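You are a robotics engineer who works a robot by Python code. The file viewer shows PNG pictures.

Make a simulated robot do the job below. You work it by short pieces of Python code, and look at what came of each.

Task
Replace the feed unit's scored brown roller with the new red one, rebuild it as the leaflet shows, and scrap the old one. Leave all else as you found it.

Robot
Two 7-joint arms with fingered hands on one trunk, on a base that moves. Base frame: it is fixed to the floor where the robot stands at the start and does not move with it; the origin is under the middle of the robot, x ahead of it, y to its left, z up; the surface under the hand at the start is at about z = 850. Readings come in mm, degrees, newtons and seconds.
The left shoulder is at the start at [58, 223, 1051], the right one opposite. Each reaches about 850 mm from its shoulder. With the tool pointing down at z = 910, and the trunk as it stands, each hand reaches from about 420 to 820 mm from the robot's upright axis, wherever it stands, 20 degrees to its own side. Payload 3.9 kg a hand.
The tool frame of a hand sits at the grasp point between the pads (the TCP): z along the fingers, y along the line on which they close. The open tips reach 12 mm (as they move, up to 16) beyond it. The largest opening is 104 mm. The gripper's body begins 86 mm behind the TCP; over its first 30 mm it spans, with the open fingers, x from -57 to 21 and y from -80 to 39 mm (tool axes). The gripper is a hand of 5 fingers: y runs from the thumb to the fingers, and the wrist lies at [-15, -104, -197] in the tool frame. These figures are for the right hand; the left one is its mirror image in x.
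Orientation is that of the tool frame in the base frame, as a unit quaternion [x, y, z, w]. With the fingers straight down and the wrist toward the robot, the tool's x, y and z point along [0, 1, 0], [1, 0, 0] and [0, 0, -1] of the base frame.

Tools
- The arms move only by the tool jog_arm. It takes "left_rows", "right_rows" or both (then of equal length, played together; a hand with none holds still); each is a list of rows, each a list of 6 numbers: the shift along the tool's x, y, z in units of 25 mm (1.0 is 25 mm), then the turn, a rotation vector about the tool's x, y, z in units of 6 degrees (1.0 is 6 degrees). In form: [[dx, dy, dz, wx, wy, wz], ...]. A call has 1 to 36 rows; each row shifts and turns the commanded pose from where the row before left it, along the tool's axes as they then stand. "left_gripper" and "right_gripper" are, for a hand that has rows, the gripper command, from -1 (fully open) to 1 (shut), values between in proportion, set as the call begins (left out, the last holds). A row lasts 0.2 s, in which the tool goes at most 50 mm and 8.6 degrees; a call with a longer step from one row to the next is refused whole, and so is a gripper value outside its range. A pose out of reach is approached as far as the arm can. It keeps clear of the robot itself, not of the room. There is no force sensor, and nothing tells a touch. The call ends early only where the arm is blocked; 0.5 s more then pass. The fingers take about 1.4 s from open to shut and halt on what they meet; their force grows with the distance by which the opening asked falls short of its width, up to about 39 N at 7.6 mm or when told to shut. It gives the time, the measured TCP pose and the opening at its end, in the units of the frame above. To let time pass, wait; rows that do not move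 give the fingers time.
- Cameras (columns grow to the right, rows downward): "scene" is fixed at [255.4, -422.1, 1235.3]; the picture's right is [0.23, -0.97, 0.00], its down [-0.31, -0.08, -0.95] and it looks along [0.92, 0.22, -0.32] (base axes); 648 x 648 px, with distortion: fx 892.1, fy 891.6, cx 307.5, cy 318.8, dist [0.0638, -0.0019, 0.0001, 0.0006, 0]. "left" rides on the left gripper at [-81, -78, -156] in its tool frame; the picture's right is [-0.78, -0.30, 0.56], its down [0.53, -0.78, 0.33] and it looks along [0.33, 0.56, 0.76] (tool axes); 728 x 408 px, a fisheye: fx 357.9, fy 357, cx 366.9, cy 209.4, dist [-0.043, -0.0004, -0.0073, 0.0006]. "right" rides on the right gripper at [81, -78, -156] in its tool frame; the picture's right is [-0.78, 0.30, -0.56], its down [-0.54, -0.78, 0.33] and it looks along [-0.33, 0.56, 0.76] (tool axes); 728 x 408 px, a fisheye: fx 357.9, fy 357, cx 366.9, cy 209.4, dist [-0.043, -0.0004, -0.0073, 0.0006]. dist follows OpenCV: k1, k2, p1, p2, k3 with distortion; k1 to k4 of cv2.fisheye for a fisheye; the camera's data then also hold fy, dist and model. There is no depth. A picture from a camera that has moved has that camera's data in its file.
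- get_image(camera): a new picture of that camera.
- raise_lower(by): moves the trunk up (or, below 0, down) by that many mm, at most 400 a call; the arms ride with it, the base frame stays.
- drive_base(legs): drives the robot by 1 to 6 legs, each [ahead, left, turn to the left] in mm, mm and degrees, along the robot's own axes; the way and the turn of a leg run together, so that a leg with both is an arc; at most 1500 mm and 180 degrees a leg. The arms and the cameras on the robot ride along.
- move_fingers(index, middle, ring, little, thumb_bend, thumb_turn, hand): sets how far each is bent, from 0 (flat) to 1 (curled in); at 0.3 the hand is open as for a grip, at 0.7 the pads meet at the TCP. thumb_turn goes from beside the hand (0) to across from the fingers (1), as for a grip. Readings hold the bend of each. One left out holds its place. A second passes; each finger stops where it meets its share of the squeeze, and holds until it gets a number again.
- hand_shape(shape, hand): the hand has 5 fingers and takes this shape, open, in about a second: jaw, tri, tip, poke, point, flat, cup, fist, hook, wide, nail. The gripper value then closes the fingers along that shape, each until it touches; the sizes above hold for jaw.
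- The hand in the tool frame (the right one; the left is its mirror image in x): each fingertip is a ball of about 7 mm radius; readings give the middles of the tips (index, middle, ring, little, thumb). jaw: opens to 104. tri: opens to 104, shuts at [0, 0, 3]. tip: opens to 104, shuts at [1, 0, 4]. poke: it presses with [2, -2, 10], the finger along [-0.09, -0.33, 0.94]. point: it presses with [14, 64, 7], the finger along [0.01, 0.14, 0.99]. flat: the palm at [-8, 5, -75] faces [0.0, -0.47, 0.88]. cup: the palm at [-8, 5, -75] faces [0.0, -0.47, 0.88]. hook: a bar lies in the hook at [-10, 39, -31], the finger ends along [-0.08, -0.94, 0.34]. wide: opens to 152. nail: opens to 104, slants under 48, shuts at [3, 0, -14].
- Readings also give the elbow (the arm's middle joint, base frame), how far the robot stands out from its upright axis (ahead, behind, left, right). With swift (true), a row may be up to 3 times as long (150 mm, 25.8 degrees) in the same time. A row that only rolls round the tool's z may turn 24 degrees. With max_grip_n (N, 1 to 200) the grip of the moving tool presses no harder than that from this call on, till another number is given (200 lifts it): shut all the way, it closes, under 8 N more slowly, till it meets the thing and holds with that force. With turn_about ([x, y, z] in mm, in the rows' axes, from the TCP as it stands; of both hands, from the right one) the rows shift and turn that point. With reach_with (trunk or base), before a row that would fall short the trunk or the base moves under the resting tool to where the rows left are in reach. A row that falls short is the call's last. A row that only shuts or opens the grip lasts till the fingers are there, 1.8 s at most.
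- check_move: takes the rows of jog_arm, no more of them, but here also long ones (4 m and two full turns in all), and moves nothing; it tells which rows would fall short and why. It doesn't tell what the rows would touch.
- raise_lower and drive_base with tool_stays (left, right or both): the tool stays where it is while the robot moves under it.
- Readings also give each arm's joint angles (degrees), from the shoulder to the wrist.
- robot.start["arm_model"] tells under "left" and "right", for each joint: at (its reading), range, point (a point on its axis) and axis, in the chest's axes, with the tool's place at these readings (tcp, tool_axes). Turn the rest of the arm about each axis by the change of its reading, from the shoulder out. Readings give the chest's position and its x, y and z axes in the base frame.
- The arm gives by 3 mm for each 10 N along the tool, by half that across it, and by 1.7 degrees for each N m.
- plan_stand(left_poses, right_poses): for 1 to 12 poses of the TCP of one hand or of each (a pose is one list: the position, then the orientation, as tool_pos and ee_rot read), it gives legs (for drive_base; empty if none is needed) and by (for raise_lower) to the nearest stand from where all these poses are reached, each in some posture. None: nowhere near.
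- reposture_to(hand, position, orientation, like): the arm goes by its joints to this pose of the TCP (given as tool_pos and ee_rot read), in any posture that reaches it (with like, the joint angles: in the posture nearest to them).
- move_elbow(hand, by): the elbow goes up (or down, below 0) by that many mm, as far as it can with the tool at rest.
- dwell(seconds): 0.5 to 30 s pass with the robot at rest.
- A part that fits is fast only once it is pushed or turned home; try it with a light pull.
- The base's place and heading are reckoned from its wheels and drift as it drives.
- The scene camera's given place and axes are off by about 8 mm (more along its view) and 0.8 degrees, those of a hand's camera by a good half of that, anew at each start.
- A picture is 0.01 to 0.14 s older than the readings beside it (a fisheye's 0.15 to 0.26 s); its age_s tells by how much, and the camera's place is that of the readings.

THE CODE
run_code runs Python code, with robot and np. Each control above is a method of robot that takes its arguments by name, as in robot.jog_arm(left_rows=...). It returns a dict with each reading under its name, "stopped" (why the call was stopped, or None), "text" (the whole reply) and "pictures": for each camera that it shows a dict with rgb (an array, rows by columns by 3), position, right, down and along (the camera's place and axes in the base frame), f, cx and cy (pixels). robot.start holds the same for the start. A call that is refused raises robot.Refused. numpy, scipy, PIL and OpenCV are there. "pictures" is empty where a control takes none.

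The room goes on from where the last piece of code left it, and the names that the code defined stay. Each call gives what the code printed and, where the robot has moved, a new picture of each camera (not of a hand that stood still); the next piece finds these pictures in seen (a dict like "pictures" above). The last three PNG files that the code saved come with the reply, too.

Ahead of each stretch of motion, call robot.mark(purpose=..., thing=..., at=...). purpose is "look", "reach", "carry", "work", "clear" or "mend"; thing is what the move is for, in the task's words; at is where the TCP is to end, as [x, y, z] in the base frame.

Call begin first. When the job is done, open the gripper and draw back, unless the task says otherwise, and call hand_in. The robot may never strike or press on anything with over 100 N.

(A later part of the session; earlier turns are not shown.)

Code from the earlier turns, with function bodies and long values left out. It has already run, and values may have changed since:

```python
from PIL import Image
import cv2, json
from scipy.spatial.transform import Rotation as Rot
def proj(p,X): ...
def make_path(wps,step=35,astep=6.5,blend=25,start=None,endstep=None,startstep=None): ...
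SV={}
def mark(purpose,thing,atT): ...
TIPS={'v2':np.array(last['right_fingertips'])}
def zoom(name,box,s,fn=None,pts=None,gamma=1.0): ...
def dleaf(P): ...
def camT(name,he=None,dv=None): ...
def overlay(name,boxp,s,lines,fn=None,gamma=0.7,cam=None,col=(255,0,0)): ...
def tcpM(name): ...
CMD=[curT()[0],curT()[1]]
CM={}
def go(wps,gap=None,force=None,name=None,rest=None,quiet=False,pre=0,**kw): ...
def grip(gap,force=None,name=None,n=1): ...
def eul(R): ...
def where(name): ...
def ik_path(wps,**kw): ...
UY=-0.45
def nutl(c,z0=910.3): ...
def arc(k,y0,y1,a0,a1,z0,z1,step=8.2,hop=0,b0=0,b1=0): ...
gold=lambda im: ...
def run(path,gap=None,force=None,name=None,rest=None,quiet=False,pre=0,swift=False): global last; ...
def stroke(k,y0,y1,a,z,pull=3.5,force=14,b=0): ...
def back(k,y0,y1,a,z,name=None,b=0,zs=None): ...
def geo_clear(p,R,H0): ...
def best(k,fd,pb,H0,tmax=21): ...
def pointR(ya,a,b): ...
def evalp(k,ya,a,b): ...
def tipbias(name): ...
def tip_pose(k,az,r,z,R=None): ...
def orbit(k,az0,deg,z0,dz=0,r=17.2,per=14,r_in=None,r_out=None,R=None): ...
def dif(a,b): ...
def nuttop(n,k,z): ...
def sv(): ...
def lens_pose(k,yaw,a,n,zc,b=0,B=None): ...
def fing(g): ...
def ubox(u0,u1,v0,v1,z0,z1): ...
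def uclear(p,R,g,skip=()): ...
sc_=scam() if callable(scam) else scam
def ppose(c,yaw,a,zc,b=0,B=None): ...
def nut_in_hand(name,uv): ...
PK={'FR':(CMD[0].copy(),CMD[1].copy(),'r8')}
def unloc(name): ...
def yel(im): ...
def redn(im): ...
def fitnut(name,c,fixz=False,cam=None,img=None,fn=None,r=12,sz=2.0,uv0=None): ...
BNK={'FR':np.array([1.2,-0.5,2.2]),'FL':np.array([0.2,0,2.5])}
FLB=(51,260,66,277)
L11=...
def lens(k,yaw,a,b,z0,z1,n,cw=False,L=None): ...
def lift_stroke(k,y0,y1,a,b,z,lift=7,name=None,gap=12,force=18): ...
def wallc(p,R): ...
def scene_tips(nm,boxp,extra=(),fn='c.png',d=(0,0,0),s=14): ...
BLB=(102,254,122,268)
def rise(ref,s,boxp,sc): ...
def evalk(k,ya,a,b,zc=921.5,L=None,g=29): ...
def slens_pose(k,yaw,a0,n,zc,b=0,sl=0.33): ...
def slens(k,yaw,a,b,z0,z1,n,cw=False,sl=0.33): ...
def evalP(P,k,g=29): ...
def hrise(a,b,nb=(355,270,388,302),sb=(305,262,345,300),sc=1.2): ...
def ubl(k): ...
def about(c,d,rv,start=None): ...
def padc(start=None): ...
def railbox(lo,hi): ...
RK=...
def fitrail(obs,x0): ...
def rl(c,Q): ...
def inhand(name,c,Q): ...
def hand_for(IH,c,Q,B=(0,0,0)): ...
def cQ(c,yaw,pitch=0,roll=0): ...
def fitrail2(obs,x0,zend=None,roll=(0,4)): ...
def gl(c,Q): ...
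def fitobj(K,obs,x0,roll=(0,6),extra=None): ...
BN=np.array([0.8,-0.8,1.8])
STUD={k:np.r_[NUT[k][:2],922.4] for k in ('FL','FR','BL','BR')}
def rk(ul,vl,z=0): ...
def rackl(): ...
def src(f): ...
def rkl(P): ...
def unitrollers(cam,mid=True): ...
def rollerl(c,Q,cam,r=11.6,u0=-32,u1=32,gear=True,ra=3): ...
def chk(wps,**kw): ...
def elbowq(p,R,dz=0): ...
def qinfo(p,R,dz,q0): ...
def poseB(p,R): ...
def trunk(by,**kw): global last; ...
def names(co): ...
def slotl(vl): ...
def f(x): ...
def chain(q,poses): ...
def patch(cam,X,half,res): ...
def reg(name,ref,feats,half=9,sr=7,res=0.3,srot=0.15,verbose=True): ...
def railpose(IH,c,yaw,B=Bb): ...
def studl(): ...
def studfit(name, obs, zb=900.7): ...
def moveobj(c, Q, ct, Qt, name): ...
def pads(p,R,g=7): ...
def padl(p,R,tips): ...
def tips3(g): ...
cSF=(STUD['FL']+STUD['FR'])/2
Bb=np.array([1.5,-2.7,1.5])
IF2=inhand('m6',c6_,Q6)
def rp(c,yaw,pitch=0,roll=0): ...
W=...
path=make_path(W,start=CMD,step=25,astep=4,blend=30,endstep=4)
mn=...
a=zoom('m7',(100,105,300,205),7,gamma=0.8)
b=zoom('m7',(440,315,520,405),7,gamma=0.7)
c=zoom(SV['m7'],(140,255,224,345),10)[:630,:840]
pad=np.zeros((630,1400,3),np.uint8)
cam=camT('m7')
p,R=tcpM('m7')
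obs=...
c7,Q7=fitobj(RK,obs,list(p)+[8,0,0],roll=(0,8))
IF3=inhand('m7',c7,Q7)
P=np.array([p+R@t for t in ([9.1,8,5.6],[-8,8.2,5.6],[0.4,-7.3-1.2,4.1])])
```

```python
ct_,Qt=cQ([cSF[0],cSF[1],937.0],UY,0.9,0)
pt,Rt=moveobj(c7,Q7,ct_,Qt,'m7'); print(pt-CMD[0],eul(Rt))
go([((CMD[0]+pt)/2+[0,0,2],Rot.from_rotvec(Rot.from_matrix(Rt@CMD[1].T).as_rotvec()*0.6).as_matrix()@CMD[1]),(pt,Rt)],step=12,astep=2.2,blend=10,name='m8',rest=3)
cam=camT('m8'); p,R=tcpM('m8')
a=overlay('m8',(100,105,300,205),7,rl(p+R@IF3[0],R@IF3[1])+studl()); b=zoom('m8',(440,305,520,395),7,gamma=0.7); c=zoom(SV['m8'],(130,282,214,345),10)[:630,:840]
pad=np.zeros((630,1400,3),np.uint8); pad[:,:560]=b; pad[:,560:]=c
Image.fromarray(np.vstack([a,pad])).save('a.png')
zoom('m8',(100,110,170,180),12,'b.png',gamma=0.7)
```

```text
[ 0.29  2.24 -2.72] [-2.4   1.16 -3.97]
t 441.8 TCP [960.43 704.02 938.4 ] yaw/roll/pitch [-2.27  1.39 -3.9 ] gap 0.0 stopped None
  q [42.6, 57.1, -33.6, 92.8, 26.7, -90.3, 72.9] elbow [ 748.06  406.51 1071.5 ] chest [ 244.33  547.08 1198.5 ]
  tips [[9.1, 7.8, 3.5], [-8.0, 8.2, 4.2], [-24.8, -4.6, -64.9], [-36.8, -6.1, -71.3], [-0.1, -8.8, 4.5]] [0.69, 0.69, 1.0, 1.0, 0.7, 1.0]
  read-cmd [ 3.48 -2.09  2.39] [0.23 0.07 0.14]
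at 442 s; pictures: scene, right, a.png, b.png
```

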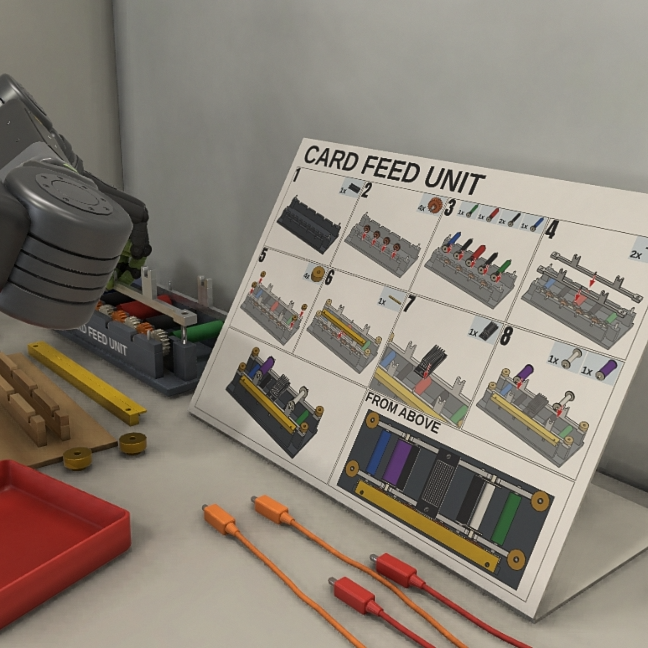

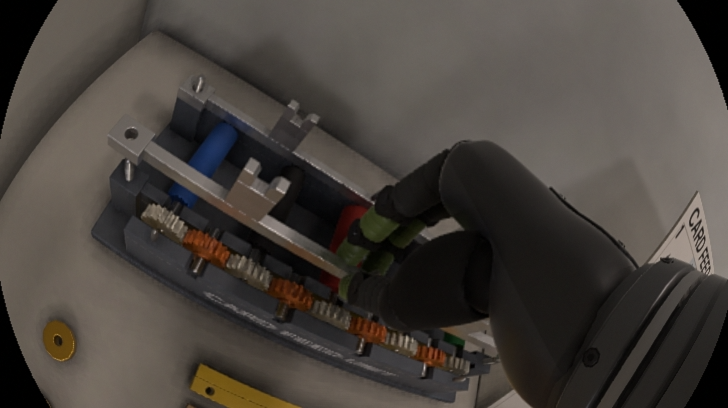

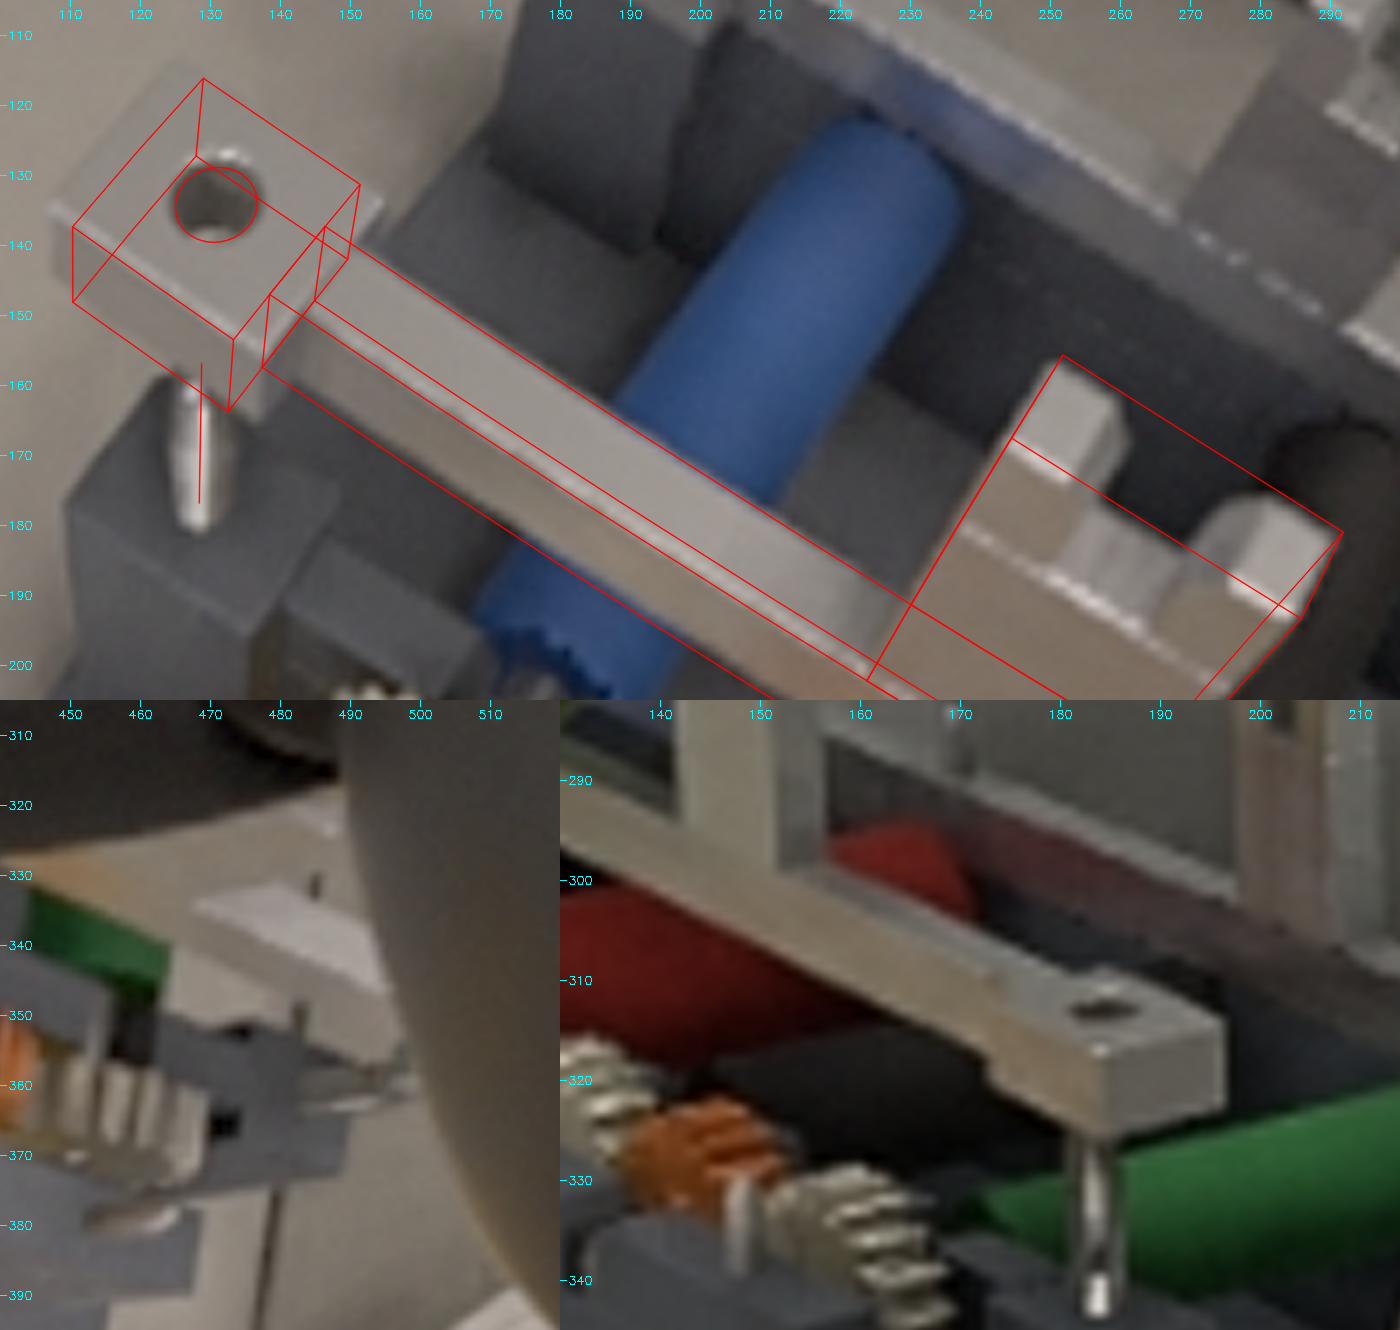

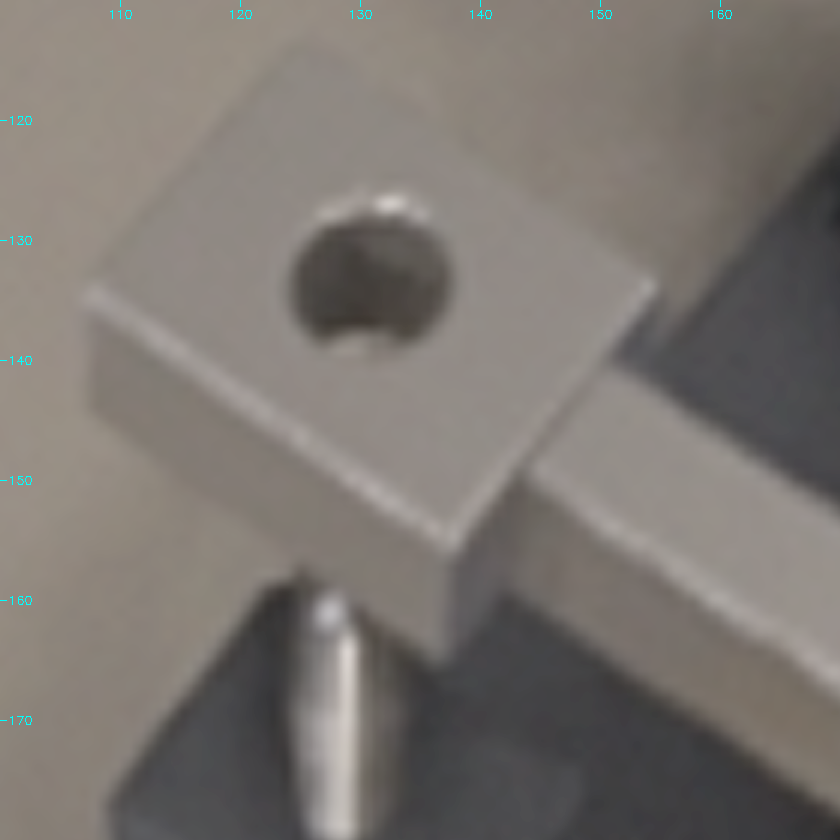

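```python
studfit('m8',[('FL',900.7,(128.6,177.3)),('FR',900.7,(483,360.7))])
cam=camT('m8'); p,R=tcpM('m8')
obs=[(cam,'hL',(130.9,133.5)),(cam,'cLo-',(107,134.3)),(cam,'cLo+',(125.2,113.5)),(cam,'cLi+',(154.8,133.8)),(cam,'cLi-',(137.7,155.7)),(cam,'cLi-b',(136.8,165.8)),(cam,'pRo-',(467.5,334.5)),
     (sc_,'hR',(184.3,312.7)),(sc_,'cRi-b',(172.7,320.3)),(sc_,'cRo-b',(184.3,325.8)),(sc_,'cRo-',(184.2,317)),(sc_,'cRo+',(196.3,314.3))]
c8,Q8=fitobj(RK,obs,list(p)+[0,0,0],roll=(0,2))
for k,s in (('hL','FL'),('hR','FR')): print(k,(c8+Q8@(np.array(RK[k])-[0,0,9.6])-STUD[s]).round(1))
print(proj(sc_,STUD['FR']),proj(sc_,STUD['FR']-[0,0,21.7]))
```

```text
dv [ 0.05  0.17 -0.23  0.1   0.   -0.13] [ 0.  -0.1 -0.1  0.1]
centre [960.5 698.  936.9] ypr [-0.38  1.49 -0.25] res [-0.1  0.3 -0.1 -0.6 -0.6  0.1  0.2  0.4  0.3 -0.1  0.2 -0.1 -0.2  0.2  0.1  0.2  0.4 -0.3 -0.  -0.1 -0.1  0.1 -0.2 -0.1 -0.1]
hL [1.9 1.1 8.6]
hR [2.3 1.2 1.1]
[[183.46 323.06]] [[184.12 342.3 ]]
at 442 s; pictures: none, as the robot has not moved
```

```python
def railto(zr,zl,name,c,Q,du=0,dv=0):
    # rail bottom at the right/left hole this far above the stud tips
    pit=np.degrees(np.arcsin((zl-zr)/290)); ct_,Qt=cQ([cSF[0]+du,cSF[1]+dv,922.4+9.6+(zr+zl)/2],UY,pit,0)
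    return moveobj(c,Q,ct_,Qt,name)
path=[railto(*z,'m8',c8,Q8) for z in ((1.3,8.3),(1.0,7),(-0.5,5),(-2,3),(-3.2,1.2),(-4,-0.5),(-4.8,-2.5),(-5.5,-4.8))]
run(path,name='m9')
a=zoom('m9',(100,110,170,180),10,gamma=0.7); c=zoom(SV['m9'],(140,290,210,360),10)
Image.fromarray(np.hstack([a,c])).save('a.png')
```

```text
t 443.9 TCP [956.05 704.01 933.4 ] yaw/roll/pitch [-2.08  0.31 -4.22] gap 0.0 stopped None
  q [42.5, 56.5, -34.3, 92.7, 25.5, -90.7, 73.0] elbow [ 746.82  407.23 1066.5 ] chest [ 243.02  548.61 1199.3 ]
  tips [[9.1, 7.8, 3.5], [-8.0, 8.2, 4.2], [-24.8, -4.6, -64.9], [-36.8, -6.1, -71.3], [-0.2, -7.0, 3.5]] [0.69, 0.69, 1.0, 1.0, 0.7, 1.0]
  read-cmd [ 1.14 -1.27  7.54] [ 0.49 -0.51  0.33]
at 444 s; pictures: scene, right, a.png
```

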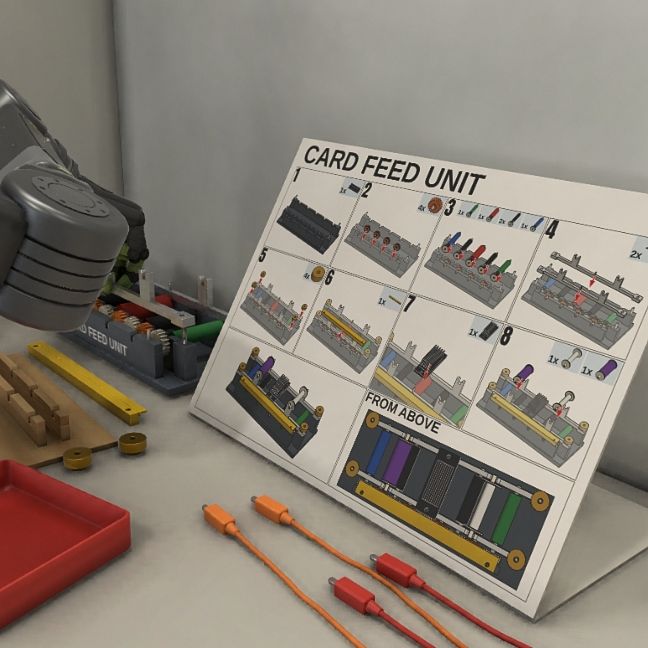

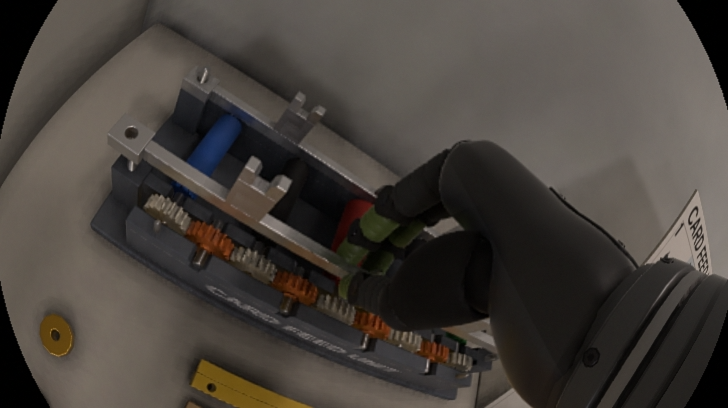

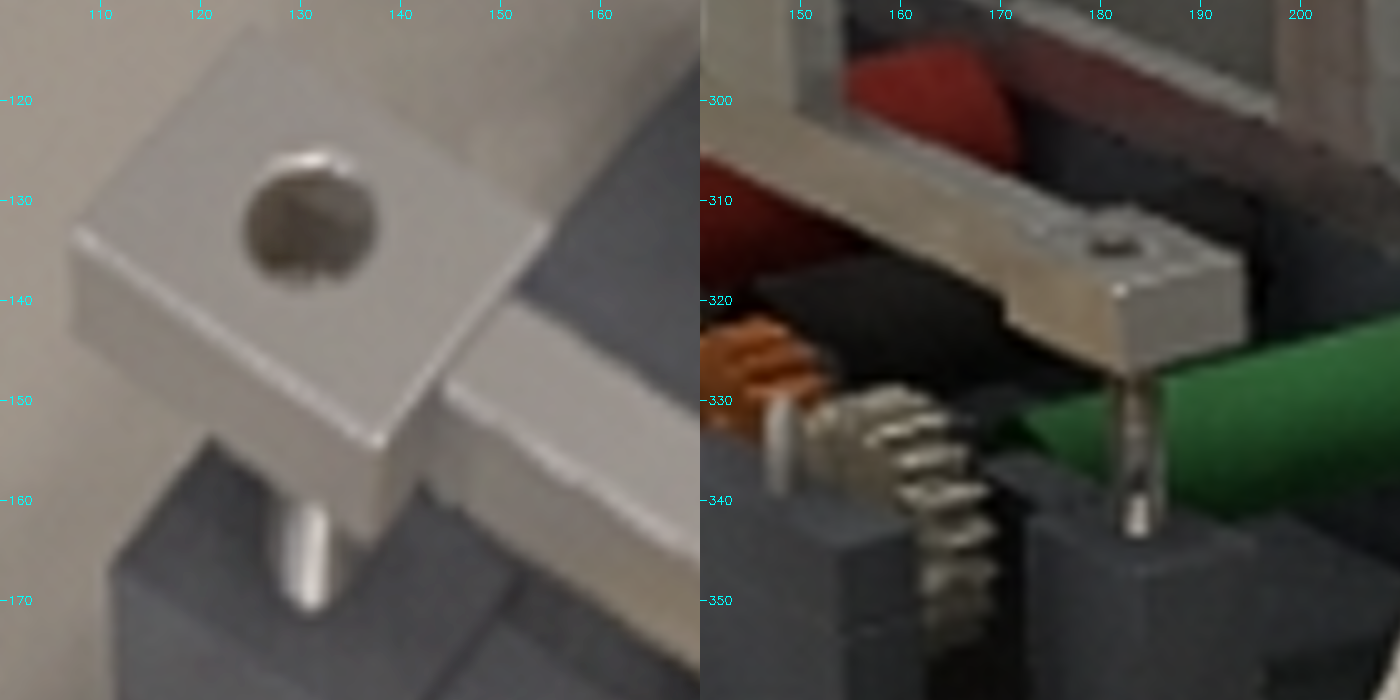

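```python
zoom('m9',(440,305,520,395),9,'b.png',gamma=0.7)
FM8=[(128.5,178,901),(199,88,912),(200,262,898),(285,313,898),(364,348,898),(427,372,898),(210,391,863),(59,341,863),(296,112,935),(222,130,900),(475,366,895)]
d,rv=reg('m9','m8',FM8)
cam=camT('m9'); p,R=tcpM('m9')
obs=[(cam,'hL',(131.2,132.6)),(cam,'cLo-',(107.2,133.2)),(cam,'cLo+',(125.2,112.7)),(cam,'cLi+',(155,132.8)),(cam,'cLi-',(137.7,154.6)),(cam,'cLi-b',(136.8,164.6)),
     (sc_,'hR',(181.7,314.5)),(sc_,'cRi-b',(170.3,321.8)),(sc_,'cRo-b',(182.6,327.6)),(sc_,'cRo-',(182,319)),(sc_,'cRo+',(194.3,316.2))]
c9,Q9=fitobj(RK,obs,list(p)+[0,0,0],roll=(0,2))
for k,s in (('hL','FL'),('hR','FR')): print(k,(c9+Q9@(np.array(RK[k])-[0,0,9.6])-STUD[s]).round(1))
print(inhand('m8',c8,Q8)[0],inhand('m9',c9,Q9)[0], CM['m9'][0]-CM['m8'][0])
```

```text
skip (128.5, 178, 901) 0.78
reg 10 dv [ 1.49  0.85  0.09  0.09 -0.02 -0.21] res px [ 0.1 -0.2  0.   0.1  0.  -0.  -0.1  0.1  0.1 -0.1  0.  -0.  -0.1 -0.1 -0.2  0.   0.1  0.1 -0.   0. ]
  ref-now [ 3.01 -0.49  4.62] [ 1.11  0.34 -0.03]
centre [958.1 698.8 932.2] ypr [-0.35  0.37 -0.32] res [-0.3  0.2 -0.1 -0.5 -0.4  0.   0.   0.5  0.4 -0.2  0.3 -0.   0.5  0.3  0.6  0.4 -0.5 -0.1 -0.2 -0.2 -0.4 -0.3 -0.2]
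hL [-0.5  1.8  1.1]
hR [-0.   1.8 -0.8]
[-6.34  0.34  1.01] [-5.93  0.92  1.23] [ -2.04  -0.83 -10.15]
at 444 s; pictures: b.png
```

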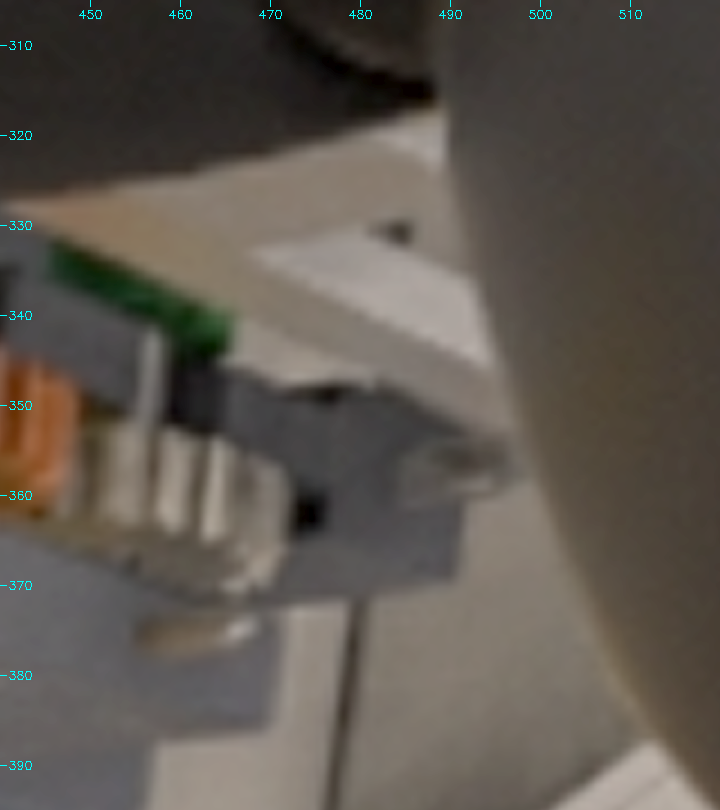

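```python
z0=CMD[0].copy()
run([(z0+np.array(x),CMD[1]) for x in ([0.1,-0.3,2.5],[0.3,-0.9,4.2],[0.4,-1.3,4.2],[0.4,-1.4,3.2],[0.4,-1.4,2],[0.4,-1.4,1])],name='m10')
a=zoom('m10',(100,110,170,180),10,gamma=0.7); c=zoom(SV['m10'],(140,290,210,360),10)
Image.fromarray(np.hstack([a,c])).save('a.png')
d,rv=reg('m10','m8',FM8)
```

```text
t 445.6 TCP [955.67 701.92 928.9 ] yaw/roll/pitch [-1.97  0.12 -3.85] gap 0.0 stopped None
  q [42.0, 56.8, -34.2, 92.8, 25.8, -90.6, 72.9] elbow [ 745.6   404.79 1068.9 ] chest [ 244.02  547.36 1199.7 ]
  tips [[9.1, 7.8, 3.5], [-8.0, 8.2, 4.2], [-24.8, -4.6, -64.9], [-36.8, -6.1, -71.3], [-0.1, -8.3, 4.1]] [0.69, 0.69, 1.0, 1.0, 0.7, 1.0]
  read-cmd [ 0.37 -1.96  2.04] [ 0.3  -0.14  0.43]
  skip (128.5, 178, 901) 0.38
  skip (475, 366, 895) 0.71
reg 9 dv [ 2.24  0.64 -0.17 -0.03  0.07 -0.28] res px [ 0.1 -0.3 -0.   0.1  0.3 -0.1  0.2 -0.   0.   0.3 -0.  -0.1 -0.1 -0.2 -0.5  0.4 -0.2  0.1]
  ref-now [2.96 2.21 9.35] [ 1.42 -0.11 -0.06]
at 446 s; pictures: scene, right, a.png
```

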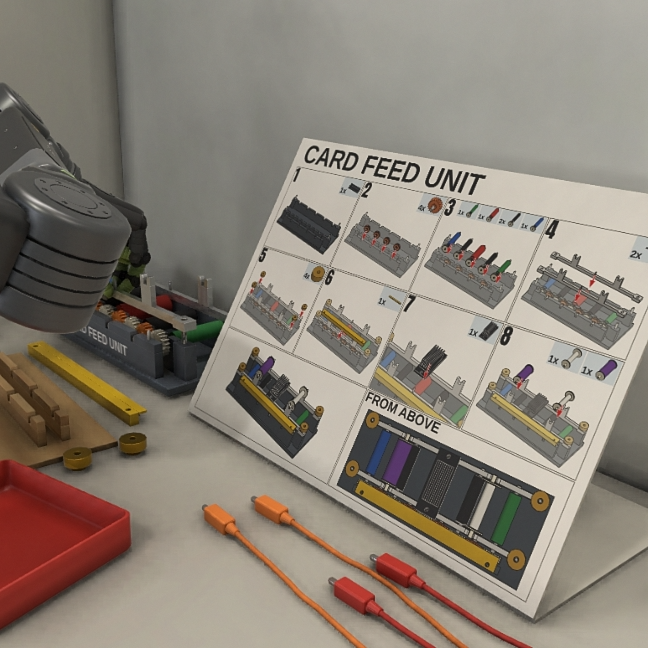

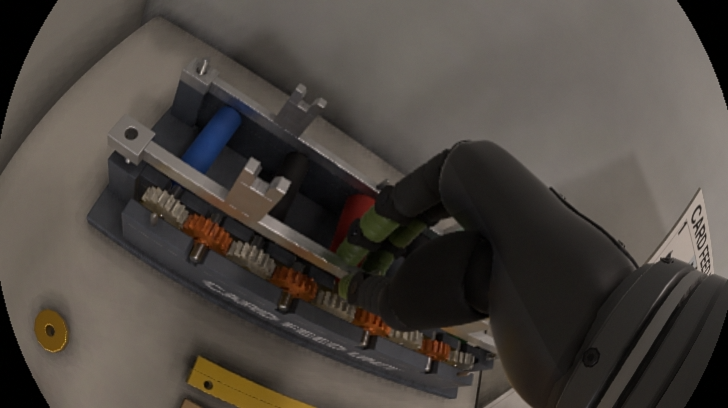

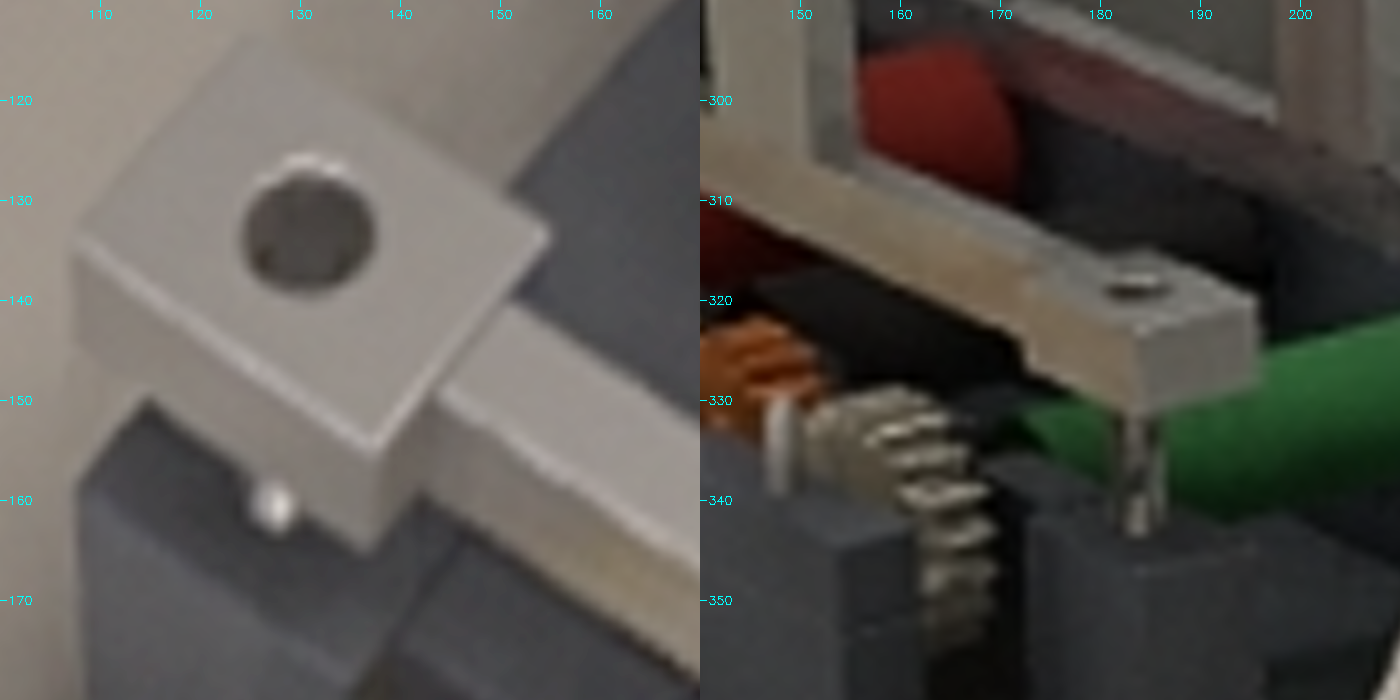

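```python
z0=CMD[0].copy()
run([(z0+[0,0,dz],CMD[1]) for dz in (-2,-4,-5.6)],name='m11')
mark('clear','front rail',CMD[0]+[0,0,50])
grip(13,name='m12',n=2)
a=np.hstack([zoom('m11',(90,110,170,180),9,gamma=0.7),zoom(SV['m11'],(130,280,210,350),9)])
b=np.hstack([zoom('m12',(90,110,170,180),9,gamma=0.7),zoom(SV['m12'],(130,280,210,350),9)])
Image.fromarray(np.vstack([a,b])).save('a.png')
```

```text
t 447.4 TCP [955.25 700.78 924.  ] yaw/roll/pitch [-1.97  0.12 -3.85] gap 0.0 stopped None
  q [41.4, 56.7, -34.2, 92.8, 25.6, -90.2, 73.3] elbow [ 745.52  407.17 1065.  ] chest [ 244.04  547.49 1199.7 ]
  tips [[9.1, 7.8, 3.5], [-8.0, 8.2, 4.2], [-24.8, -4.6, -64.9], [-36.8, -6.1, -71.3], [-0.1, -8.3, 4.1]] [0.69, 0.69, 1.0, 1.0, 0.7, 1.0]
  read-cmd [-0.05 -3.11  2.74] [ 0.3  -0.14  0.43]
t 449.1 TCP [955.17 700.72 924.3 ] yaw/roll/pitch [-1.97  0.12 -3.85] gap 14.3 stopped None
  q [41.4, 56.7, -34.2, 92.8, 25.6, -90.2, 73.3] elbow [ 745.52  407.17 1065.  ] chest [ 243.88  547.38 1199.7 ]
  tips [[9.4, 12.8, 4.3], [-8.7, 14.6, 4.5], [-24.9, -7.1, -57.0], [-37.2, -7.9, -61.9], [-0.1, -15.3, 2.9]] [0.65, 0.65, 0.96, 0.96, 0.65, 1.0]
  read-cmd [-0.13 -3.16  3.04] [ 0.3  -0.14  0.43]
at 449 s; pictures: scene, right, a.png
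```

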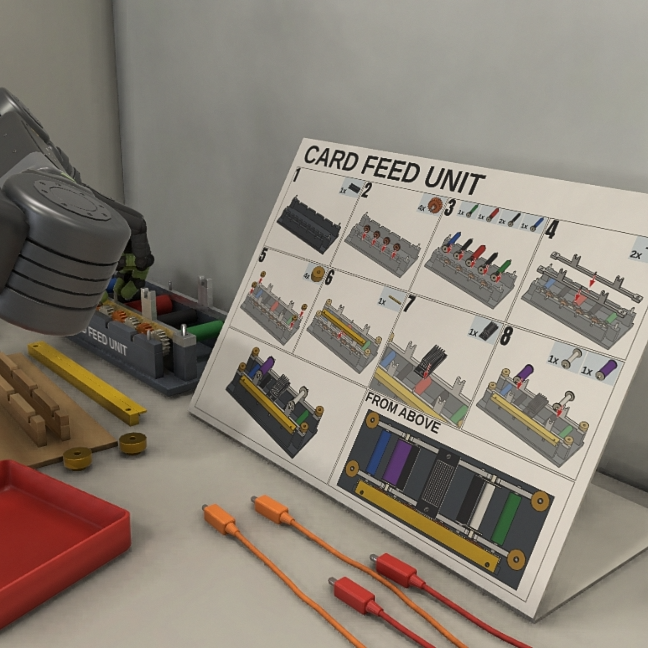

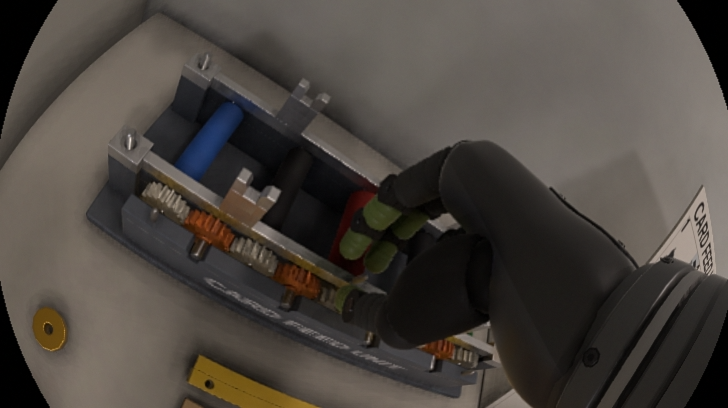

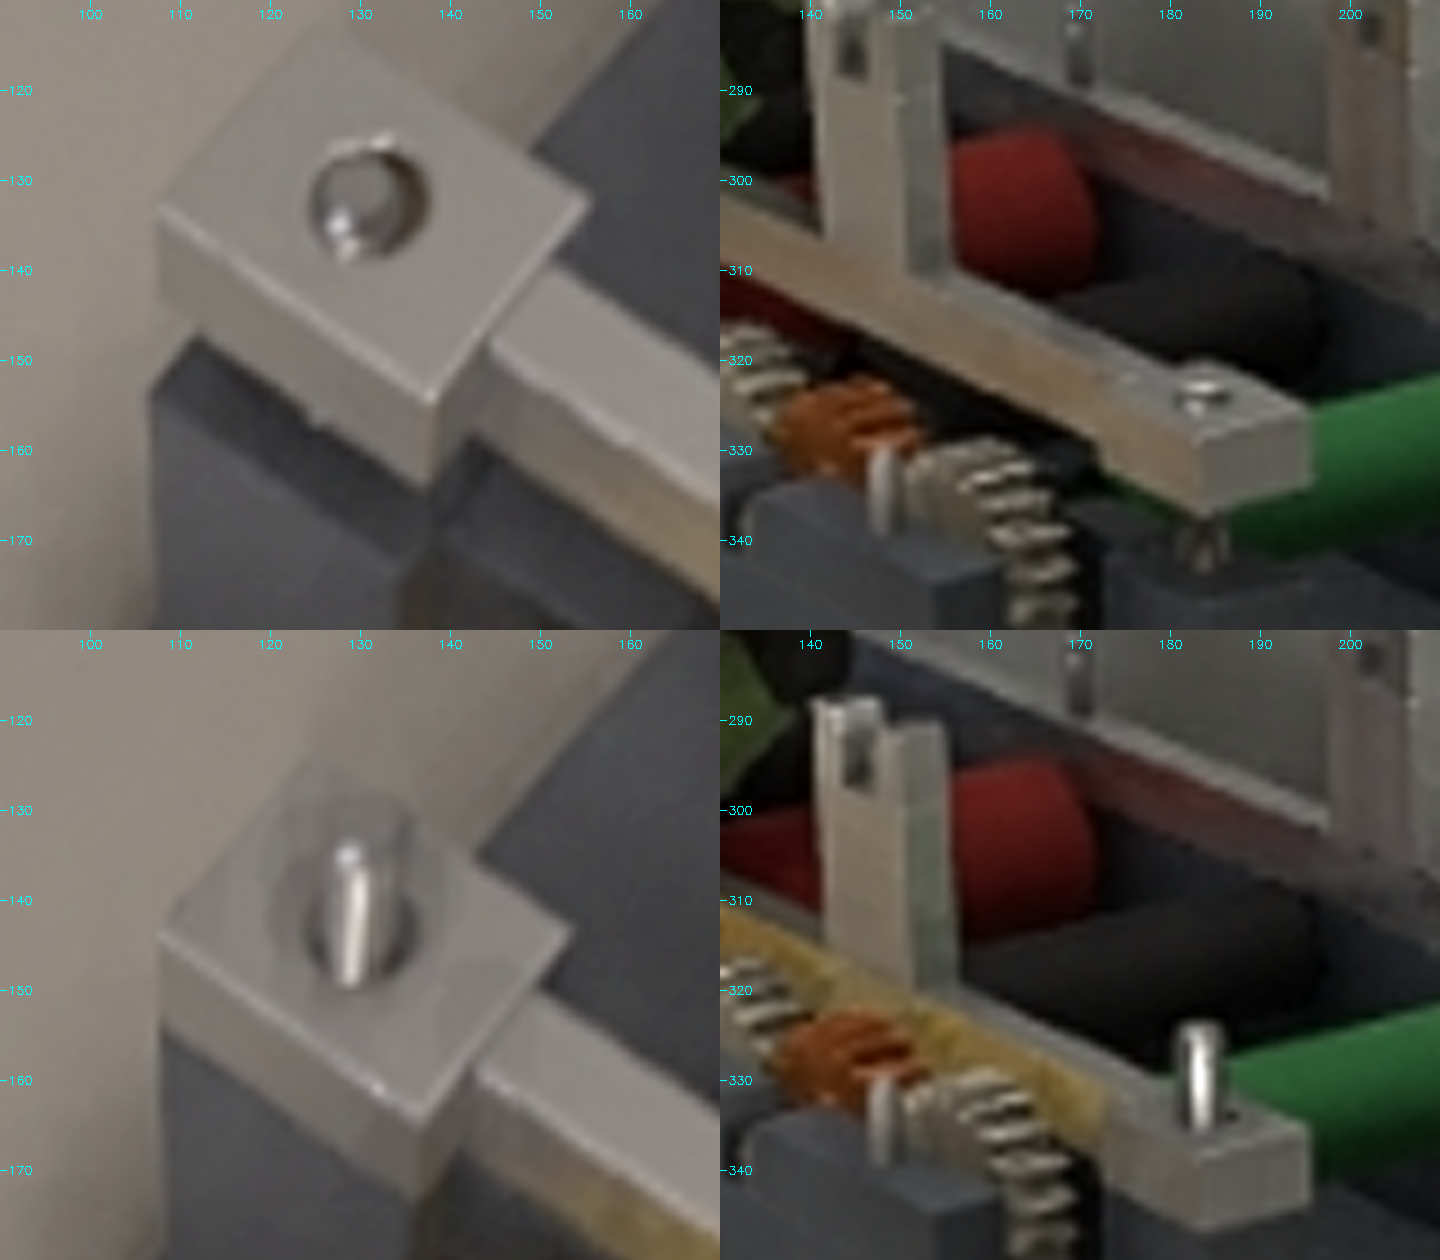

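```python
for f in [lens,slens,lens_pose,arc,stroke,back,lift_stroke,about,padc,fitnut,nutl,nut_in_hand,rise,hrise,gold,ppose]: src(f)
print(BNK,BN,FLB,BLB)
for k in ('FR','FL','BL','BR'): print(k,PK[k][0],eul(PK[k][1]),PK[k][2])
```

```text
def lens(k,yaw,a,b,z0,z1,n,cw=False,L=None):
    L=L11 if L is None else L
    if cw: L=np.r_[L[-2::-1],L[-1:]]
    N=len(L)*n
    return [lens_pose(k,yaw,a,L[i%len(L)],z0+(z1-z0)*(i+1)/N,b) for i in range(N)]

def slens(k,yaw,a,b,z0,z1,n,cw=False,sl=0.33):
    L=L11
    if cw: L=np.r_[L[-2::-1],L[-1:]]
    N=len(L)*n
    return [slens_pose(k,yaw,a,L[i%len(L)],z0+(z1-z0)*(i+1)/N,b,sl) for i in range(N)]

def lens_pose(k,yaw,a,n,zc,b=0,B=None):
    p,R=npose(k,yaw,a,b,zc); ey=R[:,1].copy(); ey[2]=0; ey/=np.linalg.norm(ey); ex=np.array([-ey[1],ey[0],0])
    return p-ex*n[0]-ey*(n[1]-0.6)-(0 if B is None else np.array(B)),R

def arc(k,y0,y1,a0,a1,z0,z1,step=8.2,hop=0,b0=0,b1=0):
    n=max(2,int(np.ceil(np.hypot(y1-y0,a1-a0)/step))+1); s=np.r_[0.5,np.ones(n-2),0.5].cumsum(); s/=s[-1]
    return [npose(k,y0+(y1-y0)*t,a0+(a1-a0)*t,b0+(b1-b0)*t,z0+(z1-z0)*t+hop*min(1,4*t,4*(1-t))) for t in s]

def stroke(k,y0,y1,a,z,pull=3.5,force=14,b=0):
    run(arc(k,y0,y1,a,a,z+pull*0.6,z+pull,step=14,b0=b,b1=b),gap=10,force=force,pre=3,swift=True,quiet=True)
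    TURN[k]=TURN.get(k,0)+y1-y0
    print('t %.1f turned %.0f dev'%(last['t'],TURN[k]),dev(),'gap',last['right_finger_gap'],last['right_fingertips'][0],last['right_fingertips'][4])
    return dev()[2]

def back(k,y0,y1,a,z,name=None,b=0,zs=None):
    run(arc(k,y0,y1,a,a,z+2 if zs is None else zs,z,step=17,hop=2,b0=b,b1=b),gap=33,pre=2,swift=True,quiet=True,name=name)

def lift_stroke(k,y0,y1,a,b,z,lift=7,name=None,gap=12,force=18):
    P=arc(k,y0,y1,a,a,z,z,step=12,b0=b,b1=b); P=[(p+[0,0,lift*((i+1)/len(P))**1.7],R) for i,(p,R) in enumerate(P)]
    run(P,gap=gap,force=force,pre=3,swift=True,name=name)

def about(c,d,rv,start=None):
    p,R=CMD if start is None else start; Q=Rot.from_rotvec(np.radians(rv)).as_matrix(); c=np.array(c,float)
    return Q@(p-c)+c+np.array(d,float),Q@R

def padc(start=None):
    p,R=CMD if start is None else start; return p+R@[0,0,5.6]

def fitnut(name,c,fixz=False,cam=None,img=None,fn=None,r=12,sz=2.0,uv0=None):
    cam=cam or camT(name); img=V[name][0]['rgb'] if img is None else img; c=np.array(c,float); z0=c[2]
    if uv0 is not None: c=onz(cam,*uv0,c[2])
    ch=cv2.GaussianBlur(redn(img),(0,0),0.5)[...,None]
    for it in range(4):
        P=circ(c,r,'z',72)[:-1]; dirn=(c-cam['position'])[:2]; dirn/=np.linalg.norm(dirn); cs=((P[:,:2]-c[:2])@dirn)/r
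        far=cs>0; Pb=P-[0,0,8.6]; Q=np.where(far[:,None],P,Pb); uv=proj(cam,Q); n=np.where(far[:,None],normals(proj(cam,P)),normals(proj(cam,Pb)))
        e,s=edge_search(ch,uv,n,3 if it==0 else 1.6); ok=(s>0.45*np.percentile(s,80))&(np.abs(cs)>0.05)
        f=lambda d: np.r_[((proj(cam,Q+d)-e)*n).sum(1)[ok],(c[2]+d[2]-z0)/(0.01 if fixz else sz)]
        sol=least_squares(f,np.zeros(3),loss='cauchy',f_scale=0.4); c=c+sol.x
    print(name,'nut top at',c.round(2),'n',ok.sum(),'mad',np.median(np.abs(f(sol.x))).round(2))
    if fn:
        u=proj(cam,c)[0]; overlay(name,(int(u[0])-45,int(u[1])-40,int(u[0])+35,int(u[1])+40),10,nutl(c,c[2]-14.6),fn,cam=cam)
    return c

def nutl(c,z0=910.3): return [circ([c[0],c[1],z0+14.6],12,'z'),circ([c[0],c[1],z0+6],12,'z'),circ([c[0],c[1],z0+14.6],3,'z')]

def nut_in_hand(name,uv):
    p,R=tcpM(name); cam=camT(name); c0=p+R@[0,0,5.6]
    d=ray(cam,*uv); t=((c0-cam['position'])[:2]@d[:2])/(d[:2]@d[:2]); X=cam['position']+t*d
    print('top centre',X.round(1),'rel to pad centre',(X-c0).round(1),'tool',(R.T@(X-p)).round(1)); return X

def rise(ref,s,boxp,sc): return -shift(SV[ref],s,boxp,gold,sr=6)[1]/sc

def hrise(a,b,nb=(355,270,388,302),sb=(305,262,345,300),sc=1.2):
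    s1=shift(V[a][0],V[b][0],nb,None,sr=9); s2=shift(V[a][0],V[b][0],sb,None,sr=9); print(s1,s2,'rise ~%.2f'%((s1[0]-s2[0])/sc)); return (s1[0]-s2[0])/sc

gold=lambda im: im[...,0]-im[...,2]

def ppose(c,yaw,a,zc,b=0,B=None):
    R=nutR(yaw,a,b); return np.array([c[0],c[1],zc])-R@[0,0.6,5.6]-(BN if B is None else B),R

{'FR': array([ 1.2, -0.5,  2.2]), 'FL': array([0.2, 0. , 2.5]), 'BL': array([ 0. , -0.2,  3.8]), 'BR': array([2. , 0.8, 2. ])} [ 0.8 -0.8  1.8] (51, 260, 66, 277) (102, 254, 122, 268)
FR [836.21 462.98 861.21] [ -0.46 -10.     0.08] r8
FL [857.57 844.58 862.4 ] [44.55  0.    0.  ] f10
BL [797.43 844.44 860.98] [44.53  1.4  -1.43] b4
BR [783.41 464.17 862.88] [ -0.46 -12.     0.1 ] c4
at 449 s; pictures: none, as the robot has not moved
```

```python
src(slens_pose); print(L11.round(2))
ims=[zoom(n,(260,190,460,360),2.2,gamma=0.7) for n in ['r5','r6','r7','r8','f7','f8','f9','f10','c1','c2','c3','c4','b0','b3','b4','c0']]
for im,n in zip(ims,['r5','r6','r7','r8','f7','f8','f9','f10','c1','c2','c3','c4','b0','b3','b4','c0']): cv2.putText(im,n,(30,360),0,0.8,(255,255,255),2)
Image.fromarray(np.vstack([np.hstack(ims[i:i+4]) for i in range(0,16,4)])).save('a.png')
for n in ['r5','r6','r7','r8','f0','f7','f8','f9','f10','c0','c1','c2','c3','c4','b0','b3','b4']:
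    p_,R_=tcpM(n); print(n,CM[n][0].round(1),eul(CM[n][1]),'true',p_.round(1),'pad',(p_+R_@[0,0.6,5.6]).round(1),TIPS[n][[0,1,4]].round(0).tolist())
```

```text
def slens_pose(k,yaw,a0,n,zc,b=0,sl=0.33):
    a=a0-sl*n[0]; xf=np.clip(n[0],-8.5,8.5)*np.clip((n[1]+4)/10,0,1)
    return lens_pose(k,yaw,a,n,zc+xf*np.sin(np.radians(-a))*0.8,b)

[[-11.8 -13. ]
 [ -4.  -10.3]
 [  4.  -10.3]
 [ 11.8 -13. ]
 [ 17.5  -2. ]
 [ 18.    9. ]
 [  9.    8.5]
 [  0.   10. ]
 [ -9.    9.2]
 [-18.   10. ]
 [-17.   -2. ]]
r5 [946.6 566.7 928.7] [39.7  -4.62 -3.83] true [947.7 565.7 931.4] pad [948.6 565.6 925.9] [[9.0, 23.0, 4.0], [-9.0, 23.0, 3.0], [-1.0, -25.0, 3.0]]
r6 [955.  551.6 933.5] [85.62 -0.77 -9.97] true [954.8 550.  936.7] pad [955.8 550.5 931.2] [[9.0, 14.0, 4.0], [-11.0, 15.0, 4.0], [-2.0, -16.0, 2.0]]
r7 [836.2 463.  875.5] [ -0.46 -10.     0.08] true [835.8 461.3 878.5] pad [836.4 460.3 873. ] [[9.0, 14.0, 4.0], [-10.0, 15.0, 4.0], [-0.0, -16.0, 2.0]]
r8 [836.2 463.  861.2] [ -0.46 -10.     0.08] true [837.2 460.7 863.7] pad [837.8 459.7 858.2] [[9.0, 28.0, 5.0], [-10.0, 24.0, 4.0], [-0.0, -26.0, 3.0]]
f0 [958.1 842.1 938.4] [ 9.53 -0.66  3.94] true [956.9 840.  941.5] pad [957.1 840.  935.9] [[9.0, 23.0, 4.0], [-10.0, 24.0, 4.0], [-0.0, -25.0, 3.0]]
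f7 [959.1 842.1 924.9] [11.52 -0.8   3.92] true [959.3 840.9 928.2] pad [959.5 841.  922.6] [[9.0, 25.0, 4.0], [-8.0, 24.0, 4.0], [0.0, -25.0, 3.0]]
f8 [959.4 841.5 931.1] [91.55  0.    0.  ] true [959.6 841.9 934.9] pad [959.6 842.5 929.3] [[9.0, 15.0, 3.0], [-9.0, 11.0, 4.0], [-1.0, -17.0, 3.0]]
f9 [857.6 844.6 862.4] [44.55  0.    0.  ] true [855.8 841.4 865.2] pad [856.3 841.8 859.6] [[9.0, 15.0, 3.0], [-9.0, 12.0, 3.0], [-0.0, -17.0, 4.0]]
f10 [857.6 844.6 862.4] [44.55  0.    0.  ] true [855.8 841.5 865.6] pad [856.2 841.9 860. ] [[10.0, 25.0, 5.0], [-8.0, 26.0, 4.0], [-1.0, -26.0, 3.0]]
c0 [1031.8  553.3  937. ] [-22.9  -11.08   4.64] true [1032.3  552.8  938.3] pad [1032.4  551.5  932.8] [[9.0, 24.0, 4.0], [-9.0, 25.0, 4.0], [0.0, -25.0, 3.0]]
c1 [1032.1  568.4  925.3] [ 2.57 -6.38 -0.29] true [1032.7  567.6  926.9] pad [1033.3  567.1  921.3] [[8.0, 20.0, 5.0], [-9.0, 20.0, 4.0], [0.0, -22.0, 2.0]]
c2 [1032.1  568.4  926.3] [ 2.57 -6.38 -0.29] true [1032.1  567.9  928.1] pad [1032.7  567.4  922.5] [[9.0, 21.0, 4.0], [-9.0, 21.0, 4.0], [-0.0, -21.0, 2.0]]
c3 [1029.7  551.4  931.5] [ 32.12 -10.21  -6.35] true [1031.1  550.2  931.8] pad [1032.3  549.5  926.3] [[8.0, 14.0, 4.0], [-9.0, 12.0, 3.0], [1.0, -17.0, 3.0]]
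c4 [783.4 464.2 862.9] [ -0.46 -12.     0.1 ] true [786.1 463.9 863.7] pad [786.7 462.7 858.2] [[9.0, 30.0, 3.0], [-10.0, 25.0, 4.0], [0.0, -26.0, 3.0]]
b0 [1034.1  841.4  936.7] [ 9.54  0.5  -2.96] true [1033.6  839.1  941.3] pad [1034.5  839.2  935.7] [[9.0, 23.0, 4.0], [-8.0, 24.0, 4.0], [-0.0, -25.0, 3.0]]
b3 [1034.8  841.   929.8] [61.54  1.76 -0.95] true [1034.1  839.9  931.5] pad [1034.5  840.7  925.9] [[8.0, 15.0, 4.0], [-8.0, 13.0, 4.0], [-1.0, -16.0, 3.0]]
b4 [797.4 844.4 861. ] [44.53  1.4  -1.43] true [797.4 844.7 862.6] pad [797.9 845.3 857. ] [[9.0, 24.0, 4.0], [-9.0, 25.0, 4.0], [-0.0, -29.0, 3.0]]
at 449 s; pictures: a.png
```

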